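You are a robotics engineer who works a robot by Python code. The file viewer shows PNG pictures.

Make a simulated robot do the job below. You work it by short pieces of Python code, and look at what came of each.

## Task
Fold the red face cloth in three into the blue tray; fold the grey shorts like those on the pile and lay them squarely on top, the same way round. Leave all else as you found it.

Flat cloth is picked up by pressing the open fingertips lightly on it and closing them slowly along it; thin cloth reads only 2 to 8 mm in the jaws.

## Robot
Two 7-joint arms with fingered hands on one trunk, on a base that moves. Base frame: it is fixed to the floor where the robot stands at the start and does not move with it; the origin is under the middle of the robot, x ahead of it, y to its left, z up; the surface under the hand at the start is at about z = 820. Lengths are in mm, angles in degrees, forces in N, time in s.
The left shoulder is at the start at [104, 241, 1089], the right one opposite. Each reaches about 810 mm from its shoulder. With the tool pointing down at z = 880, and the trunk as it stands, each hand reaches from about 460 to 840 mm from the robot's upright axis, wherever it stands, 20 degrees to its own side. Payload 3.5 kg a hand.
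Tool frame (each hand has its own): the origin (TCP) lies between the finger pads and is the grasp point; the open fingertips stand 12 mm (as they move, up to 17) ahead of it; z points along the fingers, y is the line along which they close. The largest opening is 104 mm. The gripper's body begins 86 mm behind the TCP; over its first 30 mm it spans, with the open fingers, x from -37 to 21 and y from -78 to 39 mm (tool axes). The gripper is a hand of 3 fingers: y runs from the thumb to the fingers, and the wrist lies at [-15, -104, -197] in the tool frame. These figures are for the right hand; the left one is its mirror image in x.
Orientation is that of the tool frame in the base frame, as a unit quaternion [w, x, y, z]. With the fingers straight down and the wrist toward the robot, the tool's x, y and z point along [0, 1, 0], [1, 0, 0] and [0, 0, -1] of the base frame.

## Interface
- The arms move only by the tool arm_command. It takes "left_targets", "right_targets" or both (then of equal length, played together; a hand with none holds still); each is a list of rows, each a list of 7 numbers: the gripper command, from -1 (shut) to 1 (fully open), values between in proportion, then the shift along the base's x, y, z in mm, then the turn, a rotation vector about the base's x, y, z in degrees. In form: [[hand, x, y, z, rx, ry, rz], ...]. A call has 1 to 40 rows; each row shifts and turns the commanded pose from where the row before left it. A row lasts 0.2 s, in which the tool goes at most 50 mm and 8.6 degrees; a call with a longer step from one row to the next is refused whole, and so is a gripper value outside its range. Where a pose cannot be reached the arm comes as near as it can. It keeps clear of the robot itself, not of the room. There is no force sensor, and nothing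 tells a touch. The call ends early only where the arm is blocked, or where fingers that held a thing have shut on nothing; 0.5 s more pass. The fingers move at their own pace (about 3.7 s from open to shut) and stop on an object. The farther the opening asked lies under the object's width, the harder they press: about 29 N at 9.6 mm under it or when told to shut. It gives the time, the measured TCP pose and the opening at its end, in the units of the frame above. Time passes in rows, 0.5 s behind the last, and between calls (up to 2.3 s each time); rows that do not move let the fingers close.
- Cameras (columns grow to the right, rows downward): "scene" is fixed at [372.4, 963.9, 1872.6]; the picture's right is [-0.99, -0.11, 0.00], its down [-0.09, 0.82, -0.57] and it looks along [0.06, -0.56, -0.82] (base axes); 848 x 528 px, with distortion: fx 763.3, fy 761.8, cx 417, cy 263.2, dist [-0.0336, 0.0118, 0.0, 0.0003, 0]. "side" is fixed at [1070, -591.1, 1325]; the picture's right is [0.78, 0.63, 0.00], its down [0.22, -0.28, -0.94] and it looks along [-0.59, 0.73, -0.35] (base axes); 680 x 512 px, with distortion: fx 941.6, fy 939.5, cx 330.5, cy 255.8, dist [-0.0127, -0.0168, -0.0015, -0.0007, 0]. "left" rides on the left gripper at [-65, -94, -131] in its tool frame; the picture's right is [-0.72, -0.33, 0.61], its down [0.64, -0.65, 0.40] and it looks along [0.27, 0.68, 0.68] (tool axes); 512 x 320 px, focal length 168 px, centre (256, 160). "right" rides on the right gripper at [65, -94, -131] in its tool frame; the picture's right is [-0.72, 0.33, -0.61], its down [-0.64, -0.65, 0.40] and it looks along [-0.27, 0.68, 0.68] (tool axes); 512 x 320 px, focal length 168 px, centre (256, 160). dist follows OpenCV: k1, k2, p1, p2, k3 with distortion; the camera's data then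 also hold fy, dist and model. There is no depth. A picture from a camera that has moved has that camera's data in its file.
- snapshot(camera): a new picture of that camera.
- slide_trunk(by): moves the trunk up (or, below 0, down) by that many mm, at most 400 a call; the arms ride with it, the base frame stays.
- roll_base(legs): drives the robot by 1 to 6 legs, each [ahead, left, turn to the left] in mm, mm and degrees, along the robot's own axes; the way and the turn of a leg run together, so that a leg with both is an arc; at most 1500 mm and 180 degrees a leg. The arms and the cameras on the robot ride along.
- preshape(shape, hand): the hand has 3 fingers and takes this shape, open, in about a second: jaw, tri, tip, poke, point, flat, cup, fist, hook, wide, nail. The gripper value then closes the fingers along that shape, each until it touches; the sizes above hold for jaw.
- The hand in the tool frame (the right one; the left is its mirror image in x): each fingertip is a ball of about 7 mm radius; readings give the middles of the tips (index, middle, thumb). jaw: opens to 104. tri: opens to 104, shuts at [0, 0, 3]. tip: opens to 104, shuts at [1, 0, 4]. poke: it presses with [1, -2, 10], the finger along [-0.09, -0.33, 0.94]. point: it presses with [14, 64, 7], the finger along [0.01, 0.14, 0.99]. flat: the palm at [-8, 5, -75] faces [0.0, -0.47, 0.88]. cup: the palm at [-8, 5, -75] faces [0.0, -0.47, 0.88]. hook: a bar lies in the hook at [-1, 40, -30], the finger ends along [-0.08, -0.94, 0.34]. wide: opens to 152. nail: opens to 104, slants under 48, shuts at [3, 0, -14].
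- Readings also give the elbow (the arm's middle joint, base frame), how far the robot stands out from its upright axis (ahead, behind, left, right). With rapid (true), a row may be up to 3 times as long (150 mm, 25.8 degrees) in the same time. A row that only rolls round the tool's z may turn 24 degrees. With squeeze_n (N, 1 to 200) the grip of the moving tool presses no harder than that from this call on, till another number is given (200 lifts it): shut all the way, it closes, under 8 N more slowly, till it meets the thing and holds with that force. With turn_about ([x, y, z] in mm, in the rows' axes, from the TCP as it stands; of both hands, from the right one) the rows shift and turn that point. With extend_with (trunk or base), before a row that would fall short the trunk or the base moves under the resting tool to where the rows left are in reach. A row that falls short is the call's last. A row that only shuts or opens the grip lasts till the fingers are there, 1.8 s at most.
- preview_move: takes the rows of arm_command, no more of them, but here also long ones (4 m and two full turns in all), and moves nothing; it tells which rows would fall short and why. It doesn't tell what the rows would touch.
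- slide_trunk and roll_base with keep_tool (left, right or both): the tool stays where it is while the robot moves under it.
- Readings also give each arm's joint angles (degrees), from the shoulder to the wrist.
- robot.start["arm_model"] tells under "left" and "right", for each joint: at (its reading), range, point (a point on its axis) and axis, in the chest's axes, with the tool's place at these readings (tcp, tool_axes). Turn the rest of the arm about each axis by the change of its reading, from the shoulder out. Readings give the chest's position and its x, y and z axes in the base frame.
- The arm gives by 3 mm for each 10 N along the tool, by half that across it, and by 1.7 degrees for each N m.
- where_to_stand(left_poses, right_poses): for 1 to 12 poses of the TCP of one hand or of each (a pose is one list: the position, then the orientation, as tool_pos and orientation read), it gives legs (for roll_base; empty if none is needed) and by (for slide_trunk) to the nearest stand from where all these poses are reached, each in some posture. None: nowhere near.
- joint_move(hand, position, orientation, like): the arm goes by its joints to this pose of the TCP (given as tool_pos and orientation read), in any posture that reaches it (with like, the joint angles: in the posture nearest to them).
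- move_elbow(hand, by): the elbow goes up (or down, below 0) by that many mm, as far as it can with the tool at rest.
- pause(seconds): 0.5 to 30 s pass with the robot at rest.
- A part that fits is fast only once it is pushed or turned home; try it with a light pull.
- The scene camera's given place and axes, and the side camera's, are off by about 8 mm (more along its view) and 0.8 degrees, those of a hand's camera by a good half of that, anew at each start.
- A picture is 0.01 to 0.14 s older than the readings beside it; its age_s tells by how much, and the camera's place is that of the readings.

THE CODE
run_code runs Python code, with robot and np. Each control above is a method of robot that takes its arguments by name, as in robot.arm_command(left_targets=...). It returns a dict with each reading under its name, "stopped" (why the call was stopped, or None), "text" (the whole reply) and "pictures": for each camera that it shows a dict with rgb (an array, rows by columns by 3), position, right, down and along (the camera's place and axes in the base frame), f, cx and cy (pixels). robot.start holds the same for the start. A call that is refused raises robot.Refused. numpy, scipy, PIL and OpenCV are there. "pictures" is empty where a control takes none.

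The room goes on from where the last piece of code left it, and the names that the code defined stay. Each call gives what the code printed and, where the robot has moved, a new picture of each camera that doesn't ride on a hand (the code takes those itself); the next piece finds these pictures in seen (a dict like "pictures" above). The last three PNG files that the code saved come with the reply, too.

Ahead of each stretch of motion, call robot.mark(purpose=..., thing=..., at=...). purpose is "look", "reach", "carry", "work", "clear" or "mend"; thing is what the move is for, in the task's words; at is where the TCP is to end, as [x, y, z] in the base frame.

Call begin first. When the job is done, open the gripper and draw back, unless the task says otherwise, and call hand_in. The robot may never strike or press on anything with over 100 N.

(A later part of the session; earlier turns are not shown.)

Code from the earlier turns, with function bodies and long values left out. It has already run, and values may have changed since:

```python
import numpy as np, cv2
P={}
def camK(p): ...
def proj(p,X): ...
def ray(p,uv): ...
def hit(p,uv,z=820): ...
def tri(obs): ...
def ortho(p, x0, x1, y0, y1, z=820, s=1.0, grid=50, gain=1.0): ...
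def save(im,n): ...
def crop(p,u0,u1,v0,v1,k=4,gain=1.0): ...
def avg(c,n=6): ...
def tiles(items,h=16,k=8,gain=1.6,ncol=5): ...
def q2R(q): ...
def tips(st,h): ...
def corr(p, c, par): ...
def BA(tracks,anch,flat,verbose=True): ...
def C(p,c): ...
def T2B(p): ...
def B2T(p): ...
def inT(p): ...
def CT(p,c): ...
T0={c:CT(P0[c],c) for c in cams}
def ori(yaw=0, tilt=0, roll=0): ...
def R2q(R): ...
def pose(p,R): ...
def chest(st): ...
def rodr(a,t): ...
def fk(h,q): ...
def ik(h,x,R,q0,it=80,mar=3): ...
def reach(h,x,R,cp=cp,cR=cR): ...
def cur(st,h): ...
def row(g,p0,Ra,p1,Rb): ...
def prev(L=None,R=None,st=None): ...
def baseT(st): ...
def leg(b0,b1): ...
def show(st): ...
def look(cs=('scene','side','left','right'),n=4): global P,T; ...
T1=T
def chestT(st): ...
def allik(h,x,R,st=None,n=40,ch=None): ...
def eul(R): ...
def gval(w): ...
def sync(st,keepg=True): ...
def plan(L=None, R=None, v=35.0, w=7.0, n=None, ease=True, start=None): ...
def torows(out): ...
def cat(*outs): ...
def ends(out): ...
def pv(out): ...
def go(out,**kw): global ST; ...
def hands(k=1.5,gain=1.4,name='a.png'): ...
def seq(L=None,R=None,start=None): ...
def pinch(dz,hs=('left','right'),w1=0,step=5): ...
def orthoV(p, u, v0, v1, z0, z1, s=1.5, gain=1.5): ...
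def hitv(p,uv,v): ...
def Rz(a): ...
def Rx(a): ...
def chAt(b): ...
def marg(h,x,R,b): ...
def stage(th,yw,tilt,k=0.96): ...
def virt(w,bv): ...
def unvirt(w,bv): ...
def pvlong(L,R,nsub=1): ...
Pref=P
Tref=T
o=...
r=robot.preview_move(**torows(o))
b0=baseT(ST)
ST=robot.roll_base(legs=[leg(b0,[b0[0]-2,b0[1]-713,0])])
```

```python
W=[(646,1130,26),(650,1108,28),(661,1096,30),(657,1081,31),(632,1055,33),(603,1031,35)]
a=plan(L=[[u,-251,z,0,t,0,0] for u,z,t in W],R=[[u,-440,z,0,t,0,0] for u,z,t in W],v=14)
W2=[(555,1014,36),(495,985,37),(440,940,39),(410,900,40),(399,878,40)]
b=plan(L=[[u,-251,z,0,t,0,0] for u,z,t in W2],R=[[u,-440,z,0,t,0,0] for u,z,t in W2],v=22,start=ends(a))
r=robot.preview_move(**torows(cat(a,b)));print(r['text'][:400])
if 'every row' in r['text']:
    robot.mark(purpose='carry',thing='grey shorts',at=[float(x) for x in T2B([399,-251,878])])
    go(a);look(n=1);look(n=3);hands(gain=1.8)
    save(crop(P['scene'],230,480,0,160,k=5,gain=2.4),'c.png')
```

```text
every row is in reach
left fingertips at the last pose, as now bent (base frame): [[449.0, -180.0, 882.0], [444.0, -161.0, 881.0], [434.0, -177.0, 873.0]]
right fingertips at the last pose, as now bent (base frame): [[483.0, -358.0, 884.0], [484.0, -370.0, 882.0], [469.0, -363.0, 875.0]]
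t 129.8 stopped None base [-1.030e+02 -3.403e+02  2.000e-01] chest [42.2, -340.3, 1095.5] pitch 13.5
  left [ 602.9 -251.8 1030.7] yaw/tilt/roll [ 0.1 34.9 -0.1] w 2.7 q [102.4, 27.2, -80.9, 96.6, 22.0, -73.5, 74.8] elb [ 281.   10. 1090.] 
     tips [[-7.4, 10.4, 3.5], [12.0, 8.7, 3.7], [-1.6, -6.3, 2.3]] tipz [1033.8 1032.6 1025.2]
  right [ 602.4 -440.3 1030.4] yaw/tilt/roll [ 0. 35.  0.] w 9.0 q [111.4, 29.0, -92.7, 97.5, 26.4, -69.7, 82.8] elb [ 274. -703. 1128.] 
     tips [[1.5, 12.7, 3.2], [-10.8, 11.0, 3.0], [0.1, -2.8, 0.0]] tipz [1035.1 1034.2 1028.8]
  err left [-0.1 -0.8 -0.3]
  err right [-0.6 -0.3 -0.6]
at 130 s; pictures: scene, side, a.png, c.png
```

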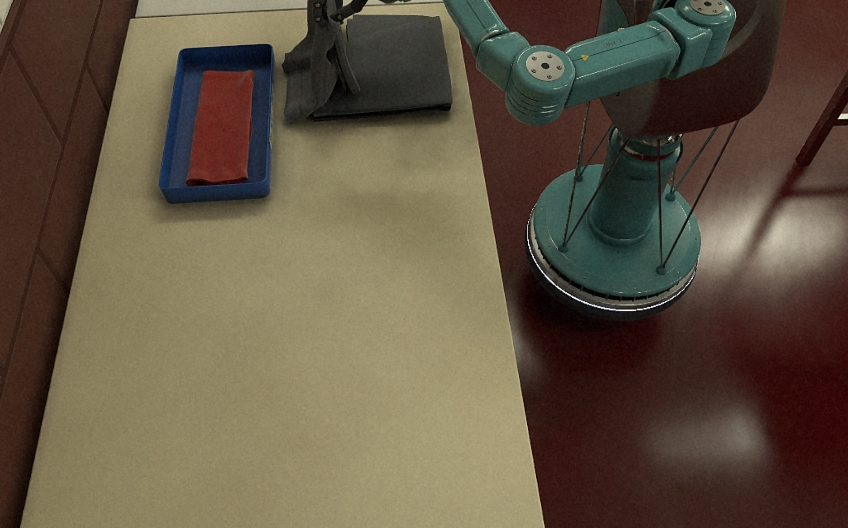

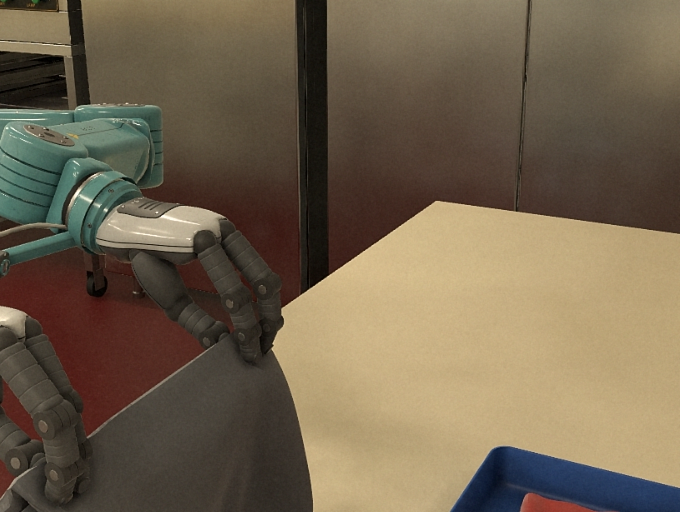

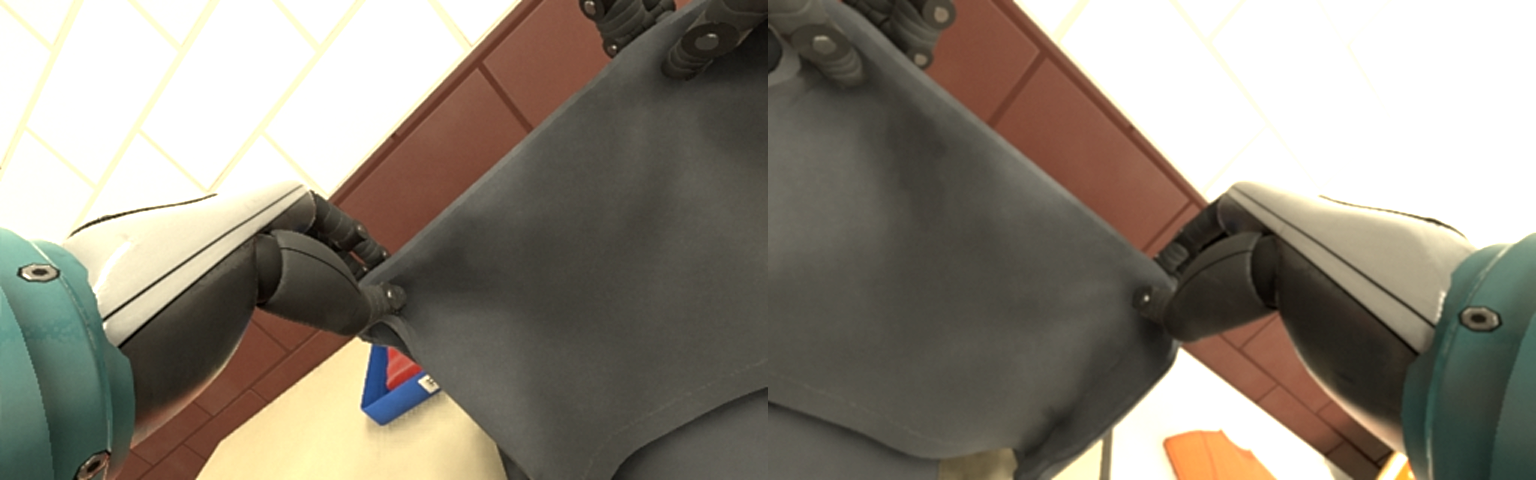

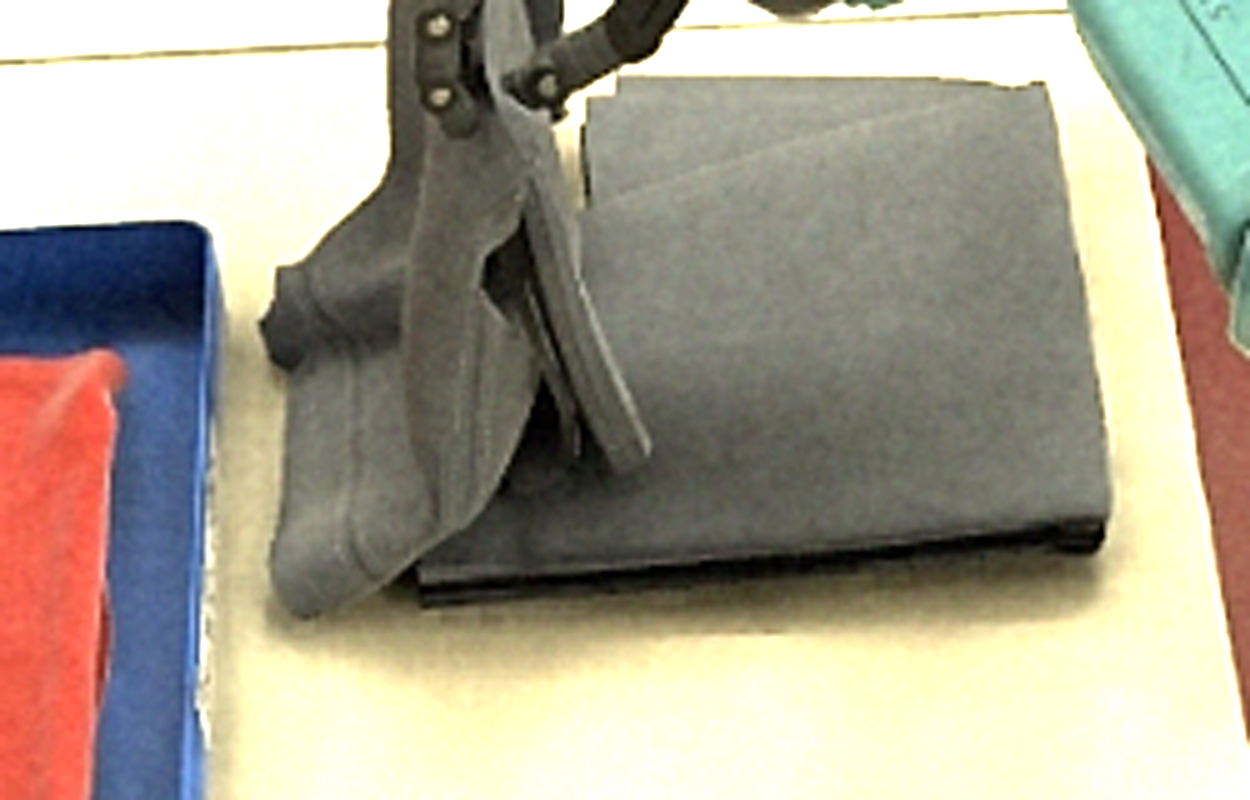

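```python
save(np.hstack([ortho(T[k],450,750,-540,-170,z=850,s=1.35,gain=g) for k,g in(('scene',2.4),('left',1.9),('right',1.9))]),'a.png')
```

```text
at 130 s; pictures: a.png
```

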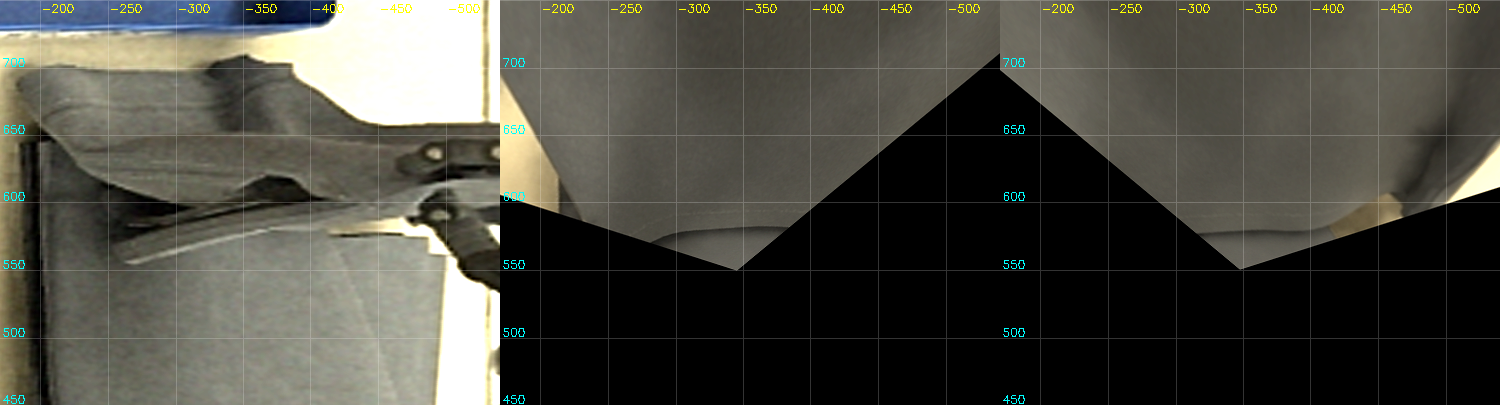

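```python
W2=[(555,1022,36),(497,997,37),(446,953,39),(417,908,40),(406,882,40)]
b=plan(L=[[u,-251,z,0,t,0,0] for u,z,t in W2],R=[[u,-440,z,0,t,0,0] for u,z,t in W2],v=18)
robot.mark(purpose='carry',thing='grey shorts',at=[float(x) for x in T2B([406,-251,882])])
go(b);look(n=1);look(n=4);hands(gain=1.8)
save(crop(P['scene'],270,520,0,160,k=5,gain=2.4),'c.png')
pile=np.array([(643,-203),(643,-395),(605,-395),(575,-415),(575,-487),(561,-487),(561,-500),(380,-484),(377,-215),(643,-203)],float)
def over(im,x1,y1,s,poly=pile,col=(255,0,0)):
    pts=np.round(np.c_[(y1-poly[:,1])*s,(x1-poly[:,0])*s]).astype(np.int32);cv2.polylines(im,[pts],False,col,1);return im
save(np.hstack([over(ortho(T[k],330,730,-560,-160,z=865,s=1.25,gain=g),730,-160,1.25) for k,g in(('scene',2.4),('left',1.9),('right',1.9))]),'b.png')
```

```text
t 133.8 stopped None base [-1.030e+02 -3.403e+02  2.000e-01] chest [42.1, -340.3, 1095.3] pitch 13.5
  left [ 405.9 -251.7  882.2] yaw/tilt/roll [ 0. 40. -0.] w 2.7 q [84.6, 32.4, -102.7, 136.0, -13.0, -104.9, 97.6] elb [252.  36. 998.] 
     tips [[-7.4, 10.4, 3.5], [12.0, 8.7, 3.7], [-2.0, -5.3, 1.8]] tipz [886.2 885.  877.4]
  right [ 405.2 -440.7  881.7] yaw/tilt/roll [ 0.1 39.9  0.1] w 9.0 q [94.8, 31.7, -113.0, 137.1, -8.1, -105.5, 107.4] elb [ 265. -719. 1039.] 
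     tips [[1.5, 12.7, 3.2], [-10.8, 11.0, 3.0], [0.1, -2.8, 0.0]] tipz [887.4 886.4 879.9]
  err left [-0.1 -0.7  0.2]
  err right [-0.8 -0.7 -0.3]
at 134 s; pictures: scene, side, a.png, c.png, b.png
```

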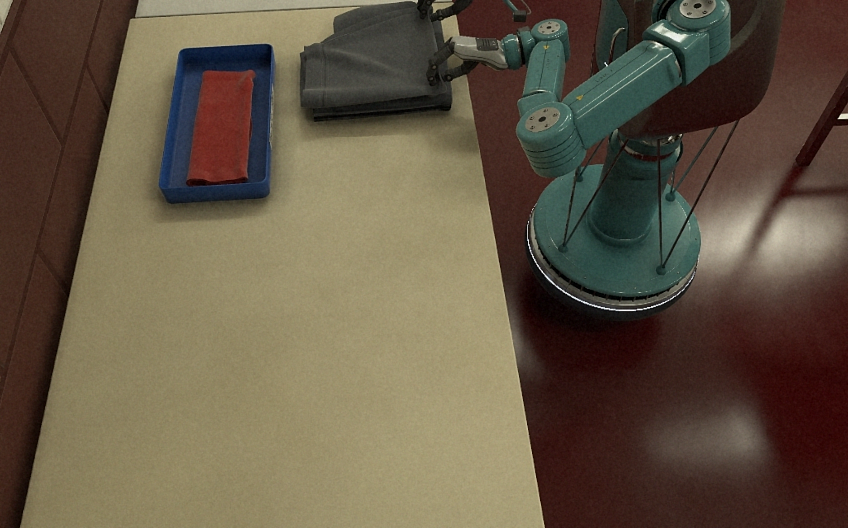

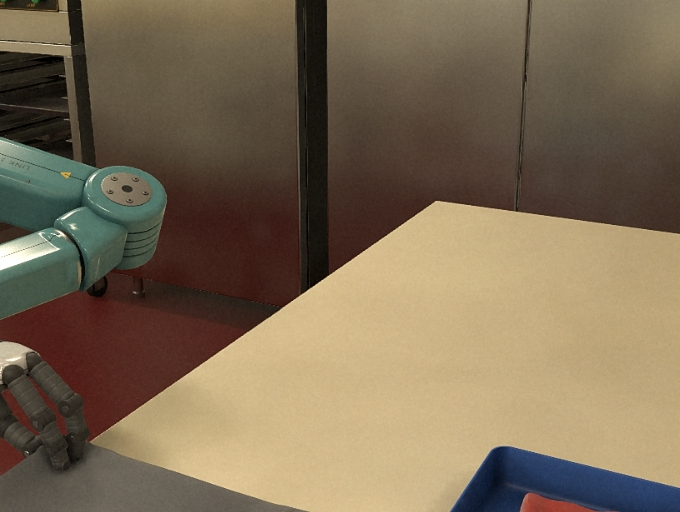

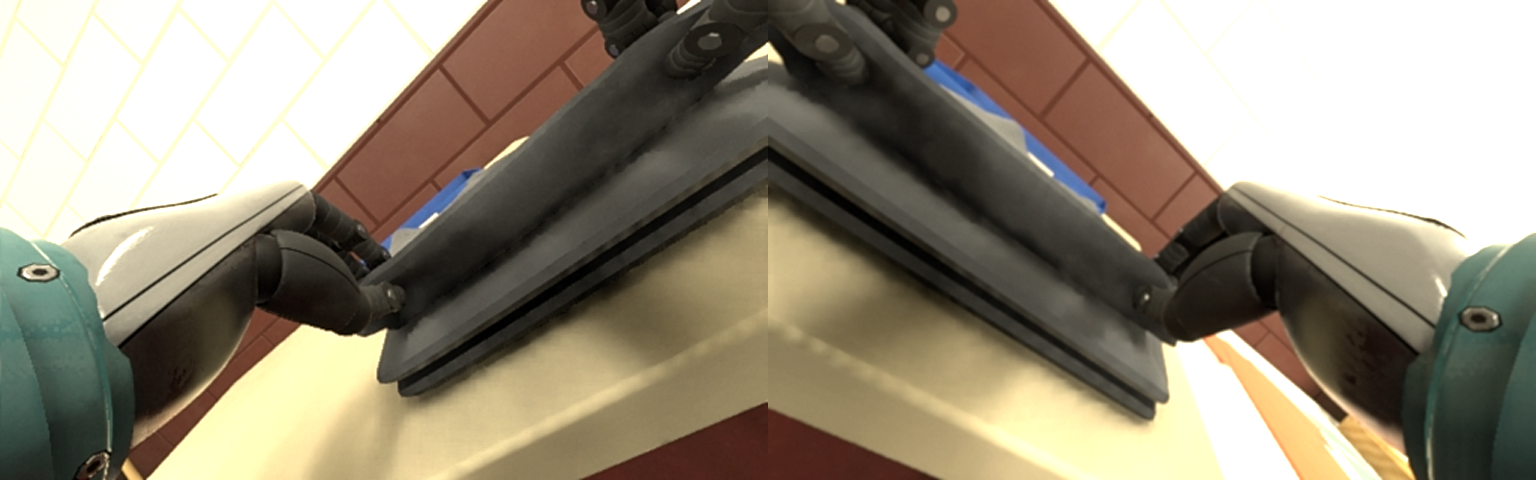

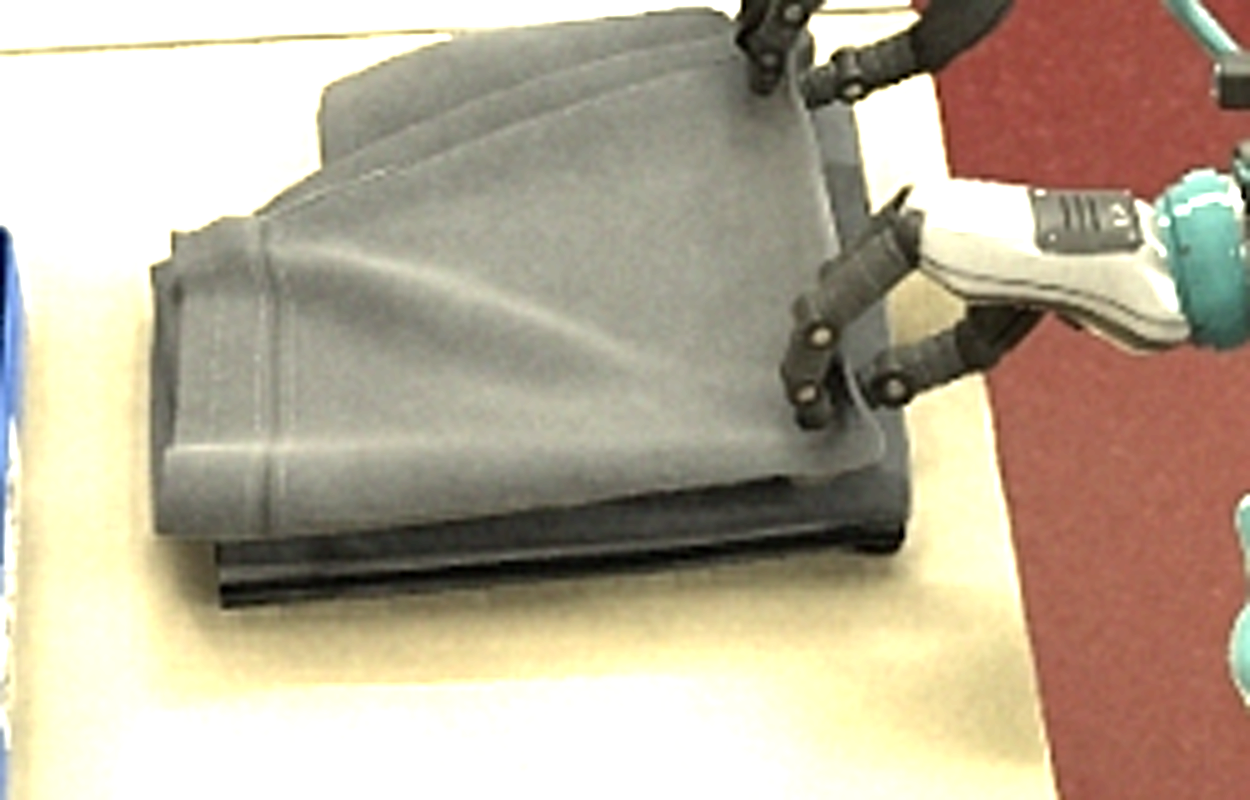

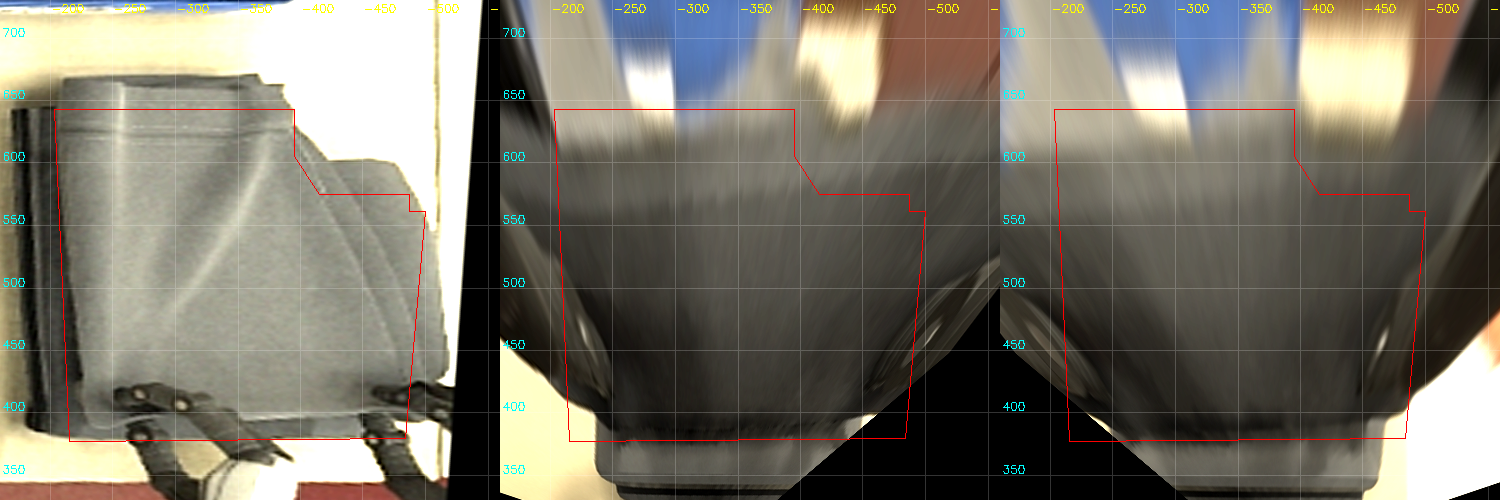

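```python
a=plan(L=[[397,-249,878,0,40,0,0],[388,-247,875,0,40,0,0]],R=[[397,-438,878,0,40,0,0],[388,-436,875,0,40,0,0]],v=6)
rel=[(390,877,39,36),(392,879,39,36),(394,881,38,36),(395,883,38,36),(395,885,37,36)]
b=seq(L=[[u,-247,z,0,t,0,w] for u,z,t,w in rel],R=[[u,-436,z,0,t,0,w] for u,z,t,w in rel],start=ends(a))
ret=[(378,890,34,0),(366,902,28,2),(364,930,20,12),(400,1000,10,50)]
c=plan(L=[[u,-247+d,z,0,t,0,40] for u,z,t,d in ret],R=[[u,-436-d,z,0,t,0,40] for u,z,t,d in ret],v=16,start=ends(b))
r=robot.preview_move(**torows(cat(a,b,c)));print(r['text'][:500])
r=robot.preview_move(**torows(a))
if 'every row' in r['text']:
    robot.mark(purpose='carry',thing='grey shorts',at=[float(x) for x in T2B([388,-247,875])])
    go(a);look(n=1);look(n=4);hands(gain=1.8)
    save(crop(P['scene'],270,520,0,160,k=5,gain=2.4),'c.png')
    save(over(ortho(T['scene'],330,730,-560,-160,z=862,s=2,gain=2.4),730,-160,2),'b.png')
```

```text
left hand would fall short: row 13 (row 13: joint 4 at its end (1 is at the shoulder); short by 9.0 mm and 3.0 degrees; another posture of the arm reaches the last pose; with extend_with the robot looks for a place from which the rows are in reach)
right hand would fall short: row 13 (row 13: joint 4 at its end (1 is at the shoulder); short by 9.0 mm and 3.0 degrees; another posture of the arm reaches the last pose; with extend_with the robot looks for a place from which the rows are in reach)
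l
t 135.2 stopped None base [-1.030e+02 -3.403e+02  2.000e-01] chest [42.2, -340.3, 1095.3] pitch 13.5
  left [ 388.3 -247.4  875.4] yaw/tilt/roll [-0.1 40.   0. ] w 2.4 q [82.7, 32.7, -104.4, 138.6, -16.1, -107.7, 97.5] elb [248.  38. 989.] 
     tips [[-7.4, 10.4, 3.5], [12.0, 8.7, 3.7], [-2.0, -5.3, 1.8]] tipz [879.4 878.2 870.6]
  right [ 388.  -436.6  875. ] yaw/tilt/roll [ 0.1 39.9  0.1] w 9.0 q [92.6, 29.9, -113.9, 138.7, -10.3, -109.6, 107.3] elb [ 267. -710. 1027.] 
     tips [[1.5, 12.7, 3.2], [-10.8, 11.0, 3.0], [0.1, -2.8, 0.0]] tipz [880.7 879.7 873.2]
  err left [ 0.3 -0.4  0.4]
  err right [ 0.  -0.6  0. ]
at 135 s; pictures: scene, side, a.png, c.png, b.png
```

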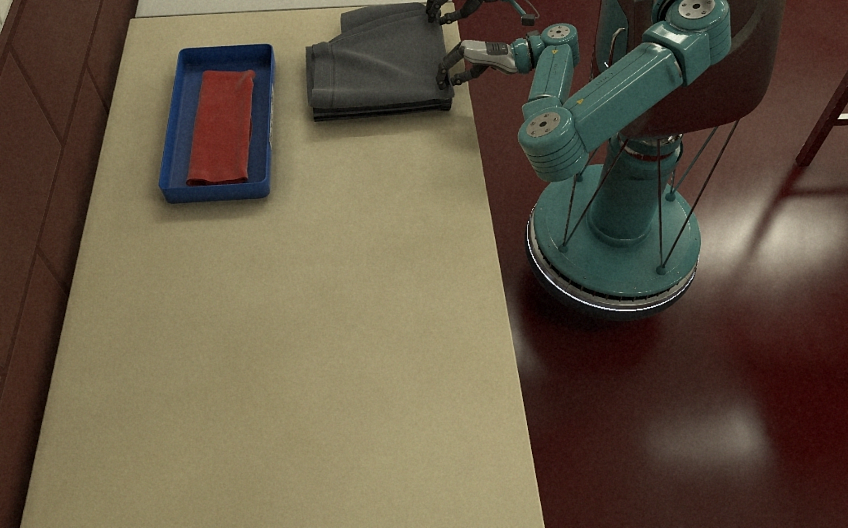

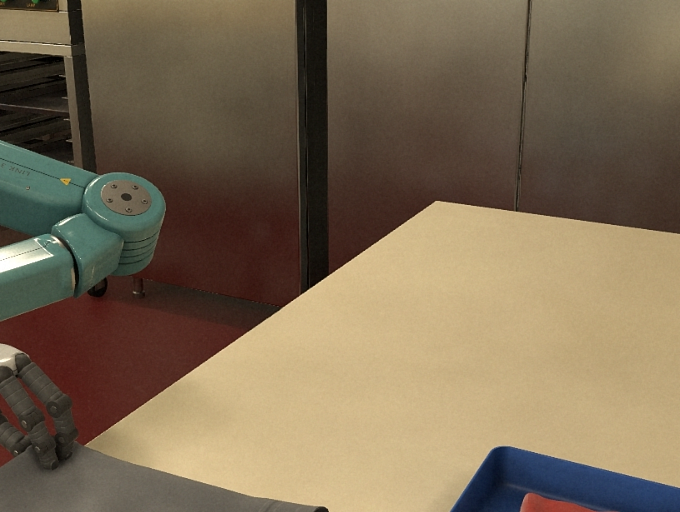

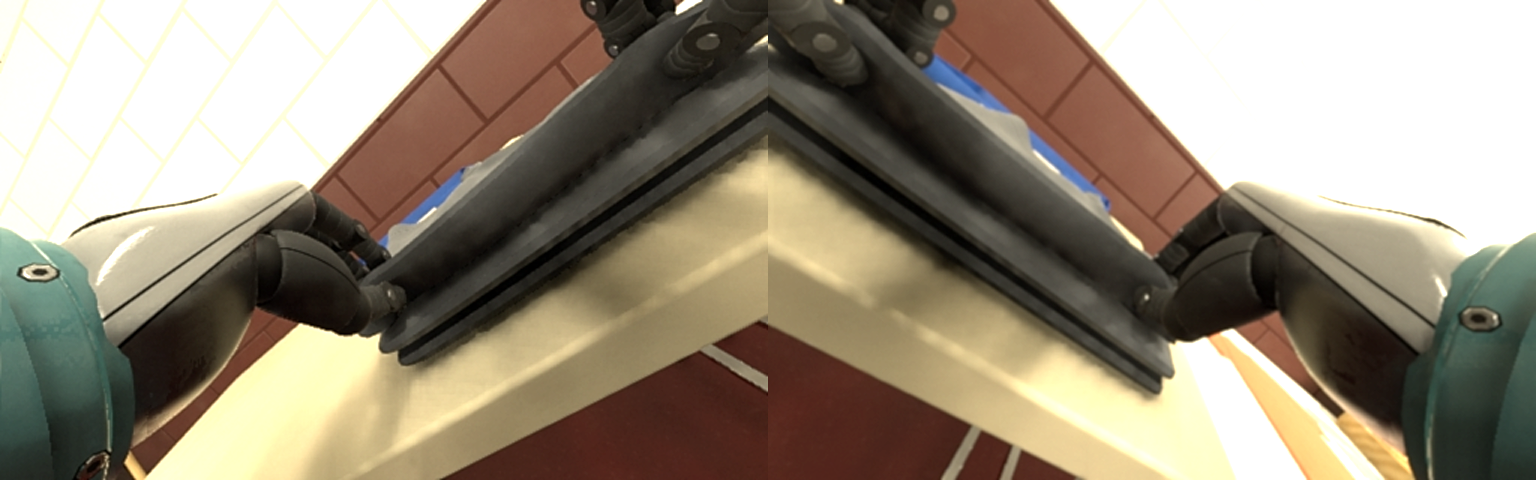

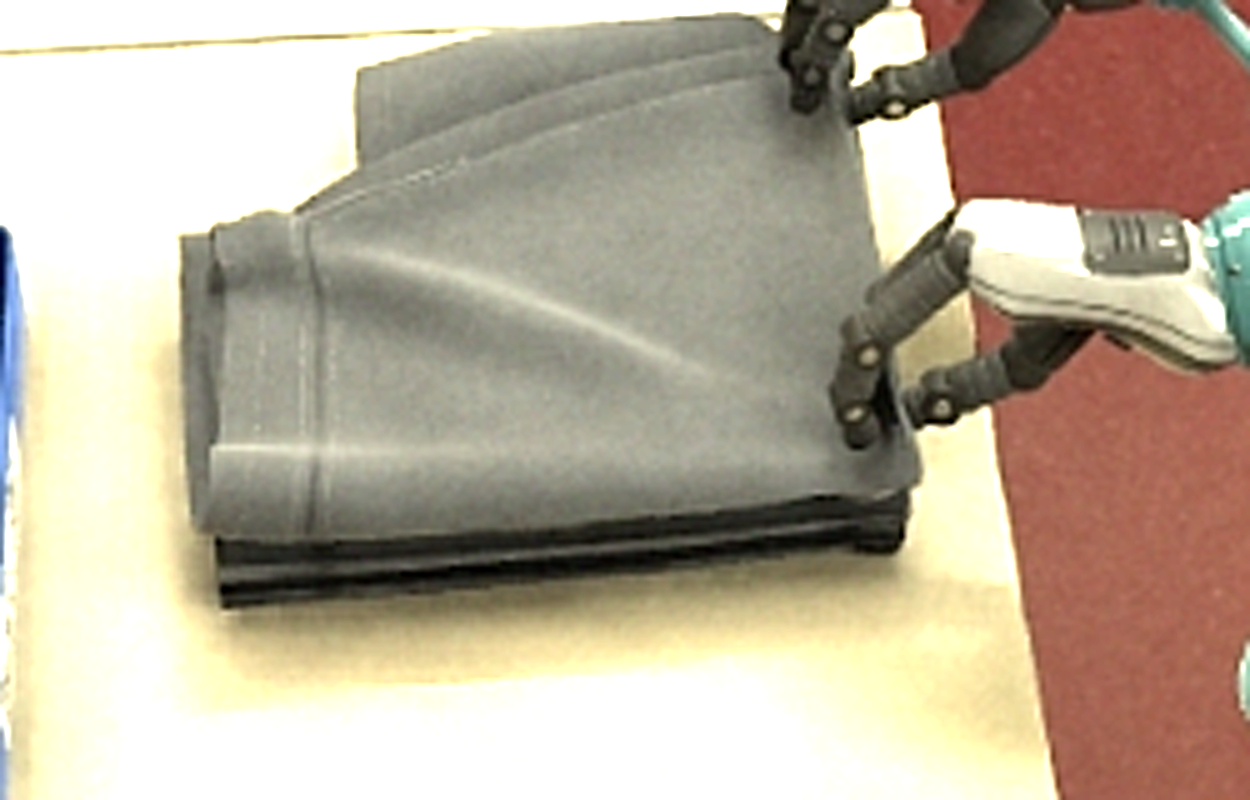

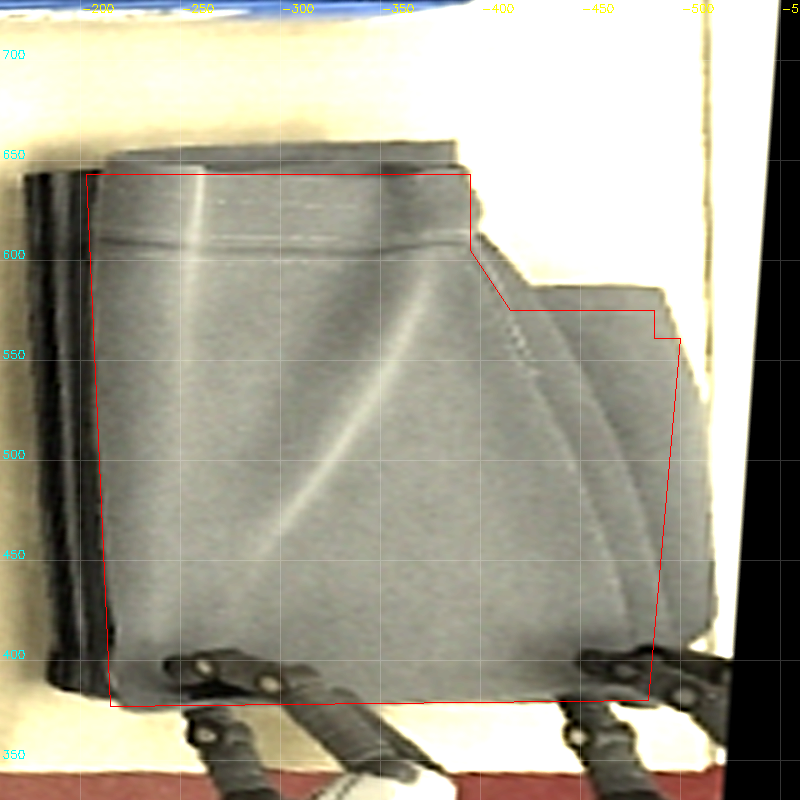

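```python
n=9
rel=[(388+2*i/n,875+15*i/n,40-5*i/n,52) for i in range(1,n+1)]
b=seq(L=[[u,-247,z,0,t,0,w] for u,z,t,w in rel],R=[[u,-436,z,0,t,0,w] for u,z,t,w in rel])
for ret in ([(380,900,30,0),(378,925,24,10),(400,990,14,60)],[(384,902,29,2),(386,930,23,16),(410,990,14,70)]):
    c=plan(L=[[u,-247+d,z,0,t,0,60] for u,z,t,d in ret],R=[[u,-436-d,z,0,t,0,60] for u,z,t,d in ret],v=16,start=ends(b))
    r=robot.preview_move(**torows(cat(b,c)));print(r['text'][:300])
    if 'every row' in r['text']:
        robot.mark(purpose='clear',thing='grey shorts',at=[float(x) for x in T2B(c['left'][-1][:3])])
        go(cat(b,c));look(n=1);look(n=4);hands(gain=1.8)
        save(crop(P['scene'],270,520,0,160,k=5,gain=2.4),'c.png')
        save(np.hstack([over(ortho(T[k],330,730,-560,-160,z=865,s=1.25,gain=g),730,-160,1.25) for k,g in(('scene',2.4),('left',1.9),('right',1.9))]),'b.png')
        break
```

```text
every row is in reach
left fingertips at the last pose, as now bent (base frame): [[439.0, -117.0, 989.0], [434.0, -97.0, 989.0], [423.0, -115.0, 988.0]]
right fingertips at the last pose, as now bent (base frame): [[496.0, -413.0, 990.0], [496.0, -425.0, 990.0], [480.0, -417.0, 990.0]]
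t 139.6 stopped None base [-1.031e+02 -3.403e+02  2.000e-01] chest [41.3, -340.5, 1096.5] pitch 13.4
  left [ 399.1 -187.9  990.9] yaw/tilt/roll [ 0.1 13.7 -0.1] w 58.8 q [97.2, 45.5, -67.5, 136.2, 48.2, -100.7, 78.7] elb [ 229.   95. 1078.] 
     tips [[-5.7, 36.3, 4.1], [10.7, 37.5, 3.8], [0.2, -38.4, 2.9]] tipz [995.5 996.1 979. ]
  right [ 399.3 -496.7  990.4] yaw/tilt/roll [ 0.  14.1  0.1] w 59.4 q [108.7, 47.9, -80.2, 136.5, 51.2, -93.9, 84.6] elb [ 221. -788. 1117.] 
     tips [[5.4, 37.2, 3.2], [-10.9, 37.6, 3.4], [-0.7, -37.9, 2.7]] tipz [996.4 996.3 978.5]
  err left [-0.9 -0.9  0.9]
  err right [-0.7 -0.7  0.4]
at 140 s; pictures: scene, side, a.png, c.png, b.png
```

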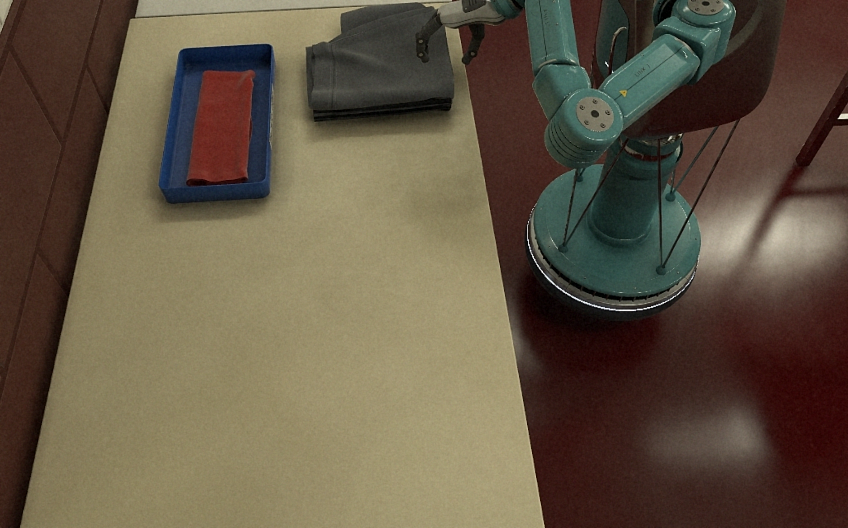

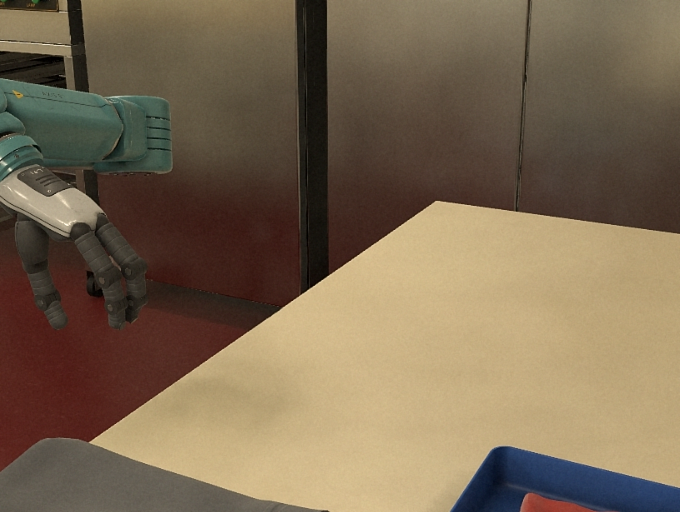

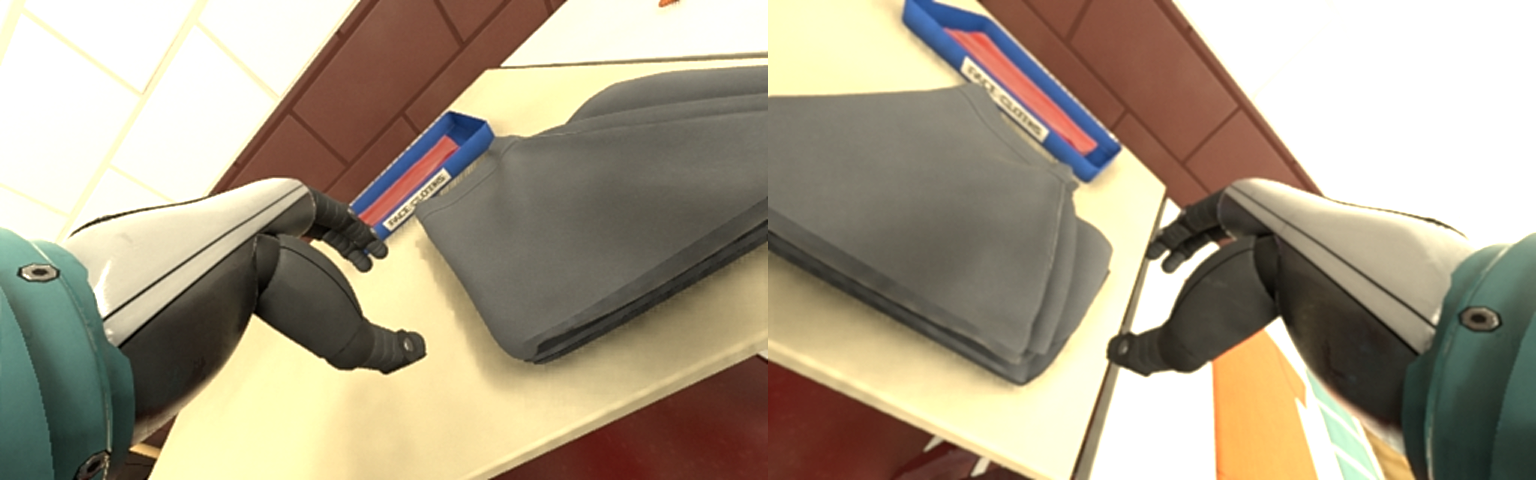

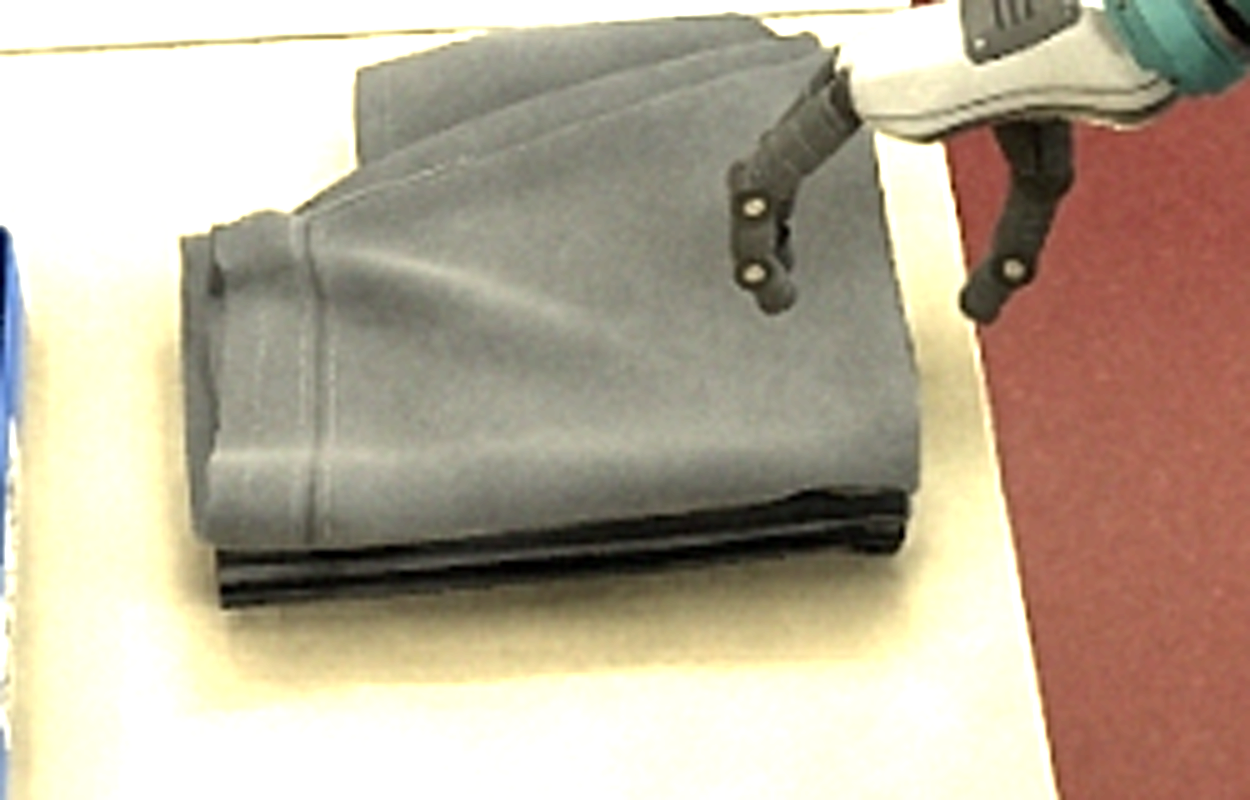

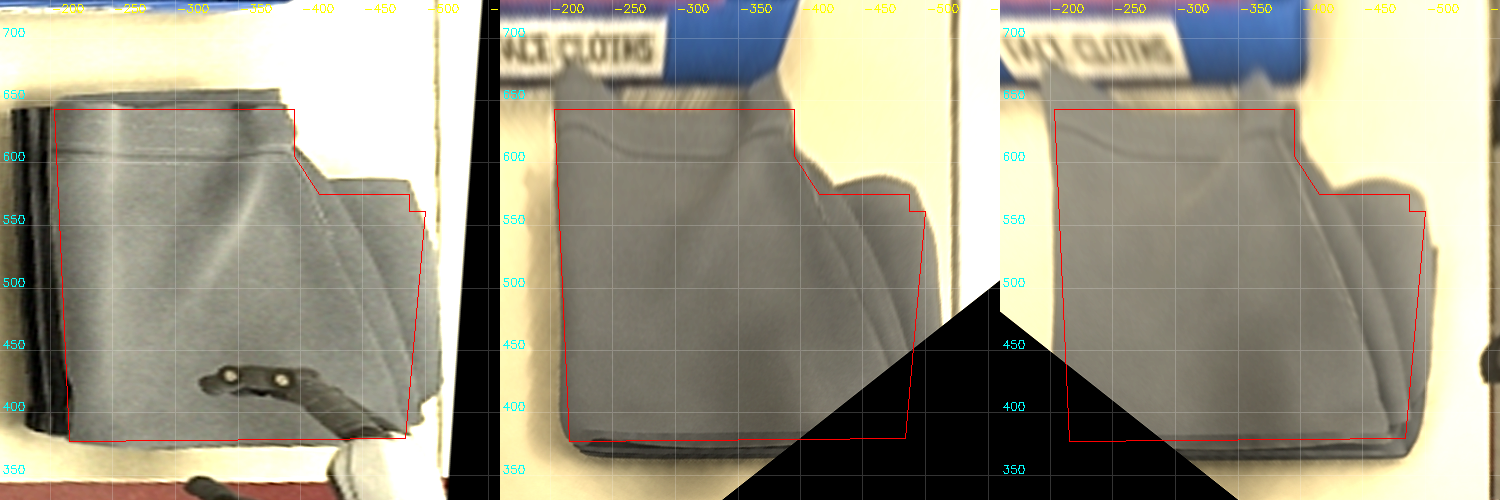

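```python
from PIL import Image
a=robot.snapshot(camera='scene'); b=robot.snapshot(camera='side')
Image.fromarray(a['pictures']['scene']['rgb']).resize((1696,1056),Image.LANCZOS).save('fin_scene.png')
Image.fromarray(b['pictures']['side']['rgb']).resize((1360,1024),Image.LANCZOS).save('fin_side.png')
print(a['text'][:1500])
show(ST)
```

```text
taken
t 139.6 stopped None base [-1.031e+02 -3.403e+02  2.000e-01] chest [41.3, -340.5, 1096.5] pitch 13.4
  left [ 399.1 -187.9  990.9] yaw/tilt/roll [ 0.1 13.7 -0.1] w 58.8 q [97.2, 45.5, -67.5, 136.2, 48.2, -100.7, 78.7] elb [ 229.   95. 1078.] 
     tips [[-5.7, 36.3, 4.1], [10.7, 37.5, 3.8], [0.2, -38.4, 2.9]] tipz [995.5 996.1 979. ]
  right [ 399.3 -496.7  990.4] yaw/tilt/roll [ 0.  14.1  0.1] w 59.4 q [108.7, 47.9, -80.2, 136.5, 51.2, -93.9, 84.6] elb [ 221. -788. 1117.] 
     tips [[5.4, 37.2, 3.2], [-10.9, 37.6, 3.4], [-0.7, -37.9, 2.7]] tipz [996.4 996.3 978.5]
at 140 s; pictures: fin_scene.png, fin_side.png
```

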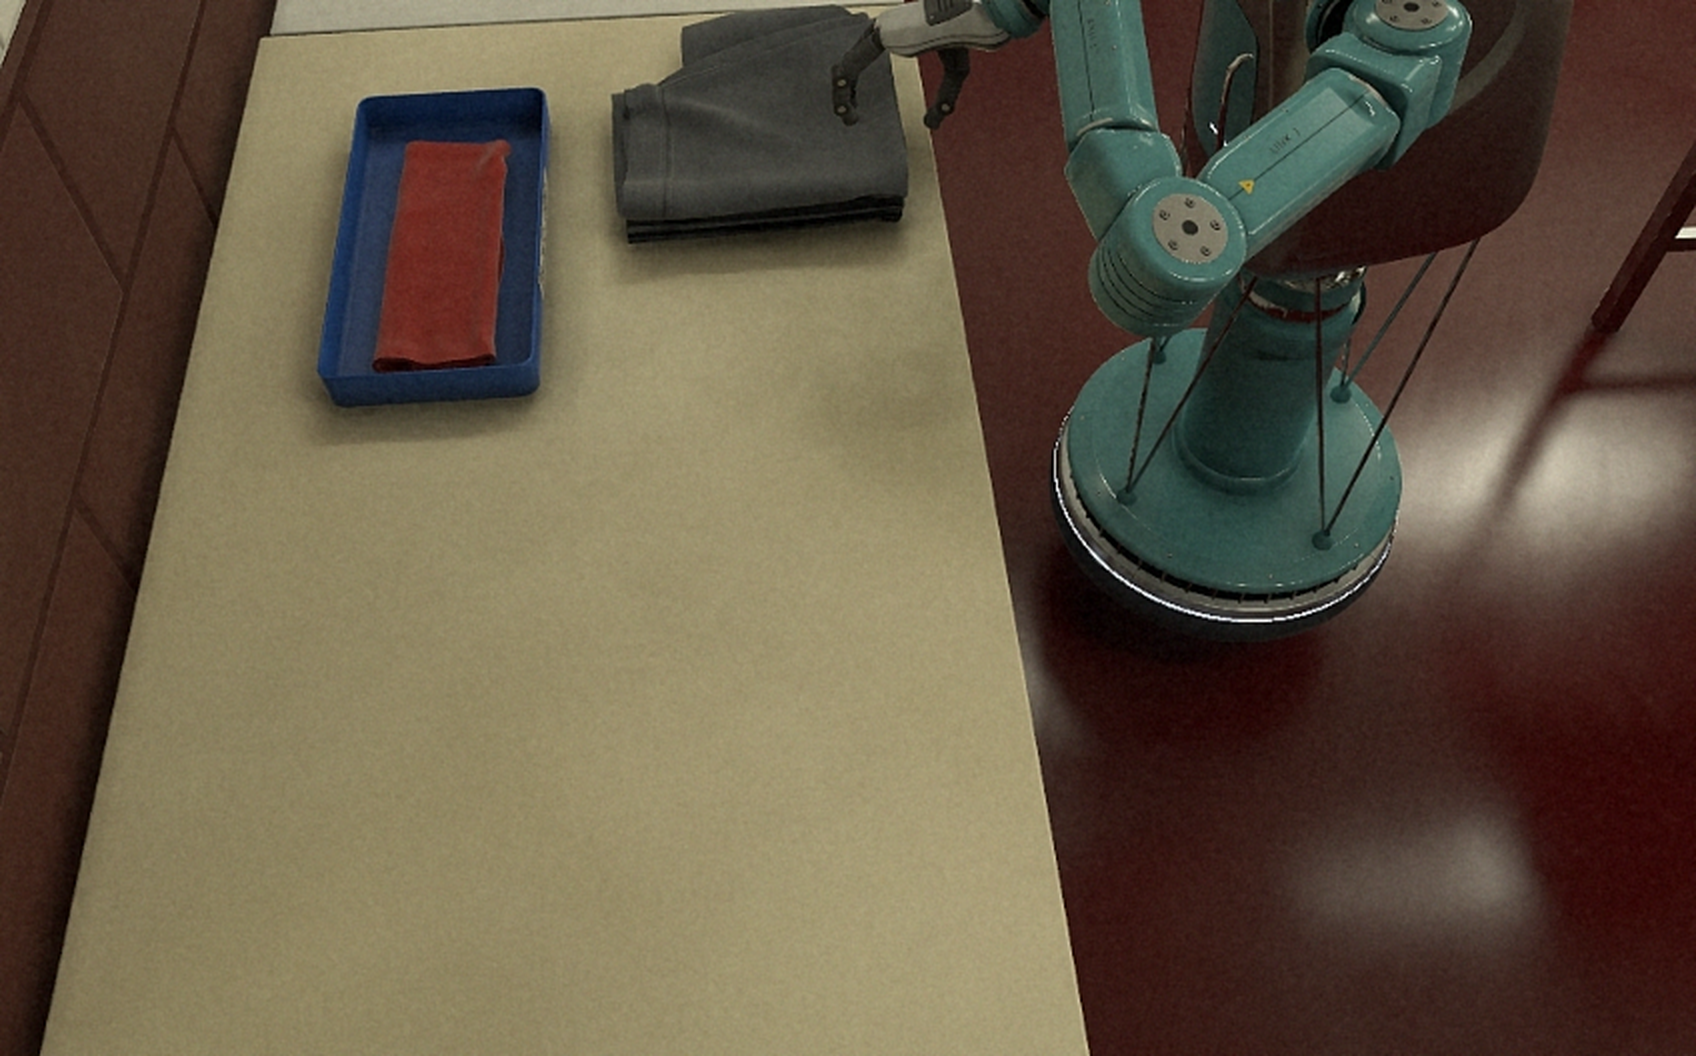

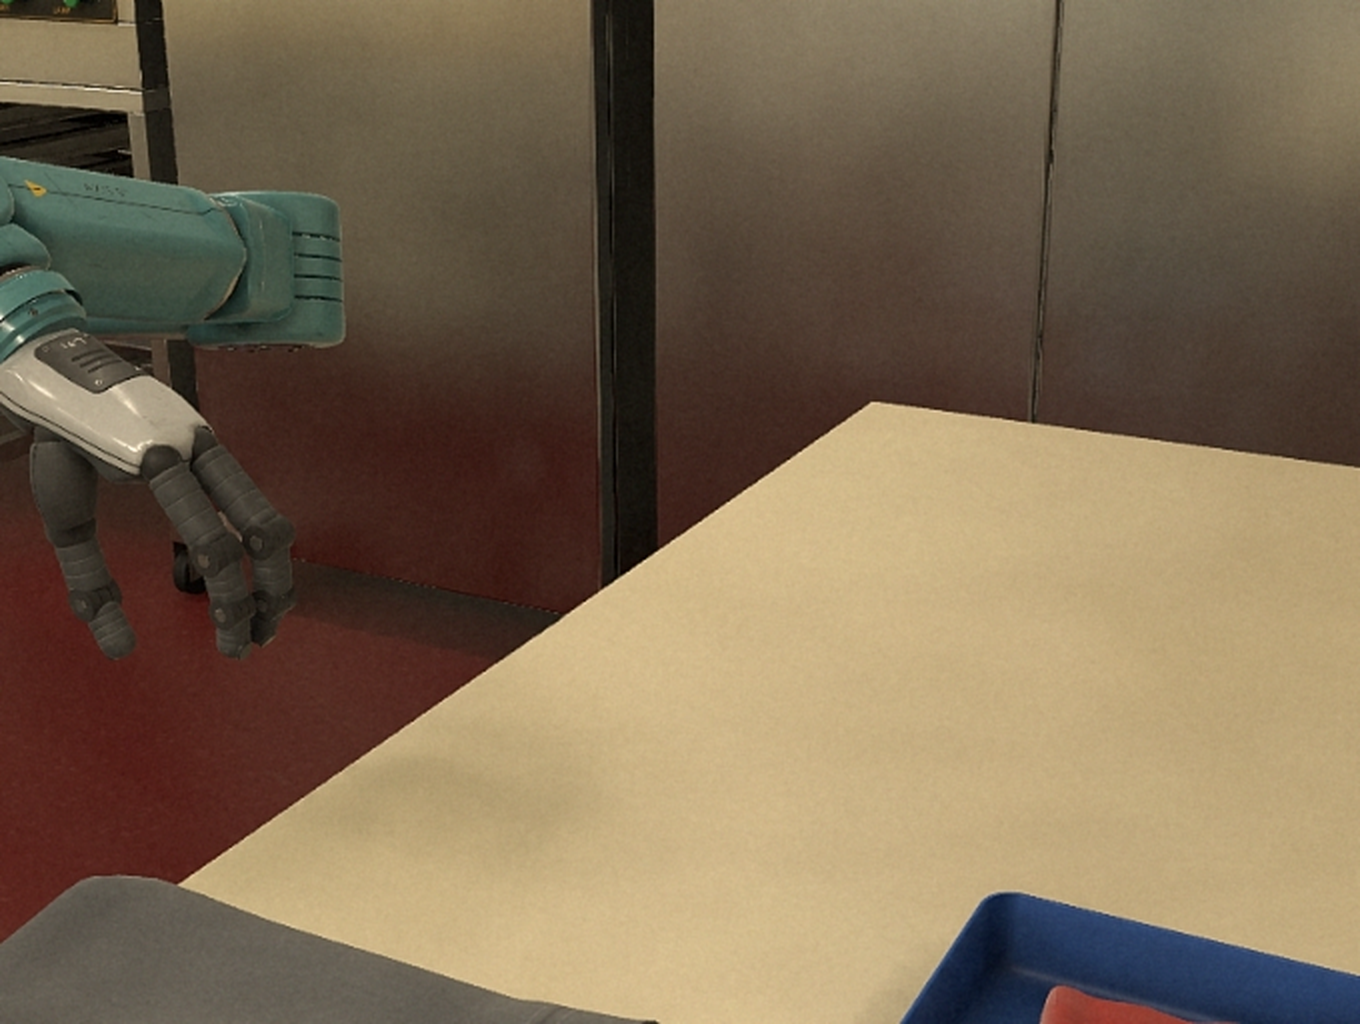

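```python
l=robot.snapshot(camera='left'); r=robot.snapshot(camera='right')
Image.fromarray(l['pictures']['left']['rgb']).resize((1536,960),Image.LANCZOS).save('fin_l.png')
Image.fromarray(r['pictures']['right']['rgb']).resize((1536,960),Image.LANCZOS).save('fin_r.png')
im=a['pictures']['scene']['rgb'][0:140,280:480].astype(float)
im=np.clip((im/255)**0.7*255,0,255).astype(np.uint8)
Image.fromarray(im).resize((1400,980),Image.LANCZOS).save('fin_c.png')
```

```text
at 140 s; pictures: fin_l.png, fin_r.png, fin_c.png
```

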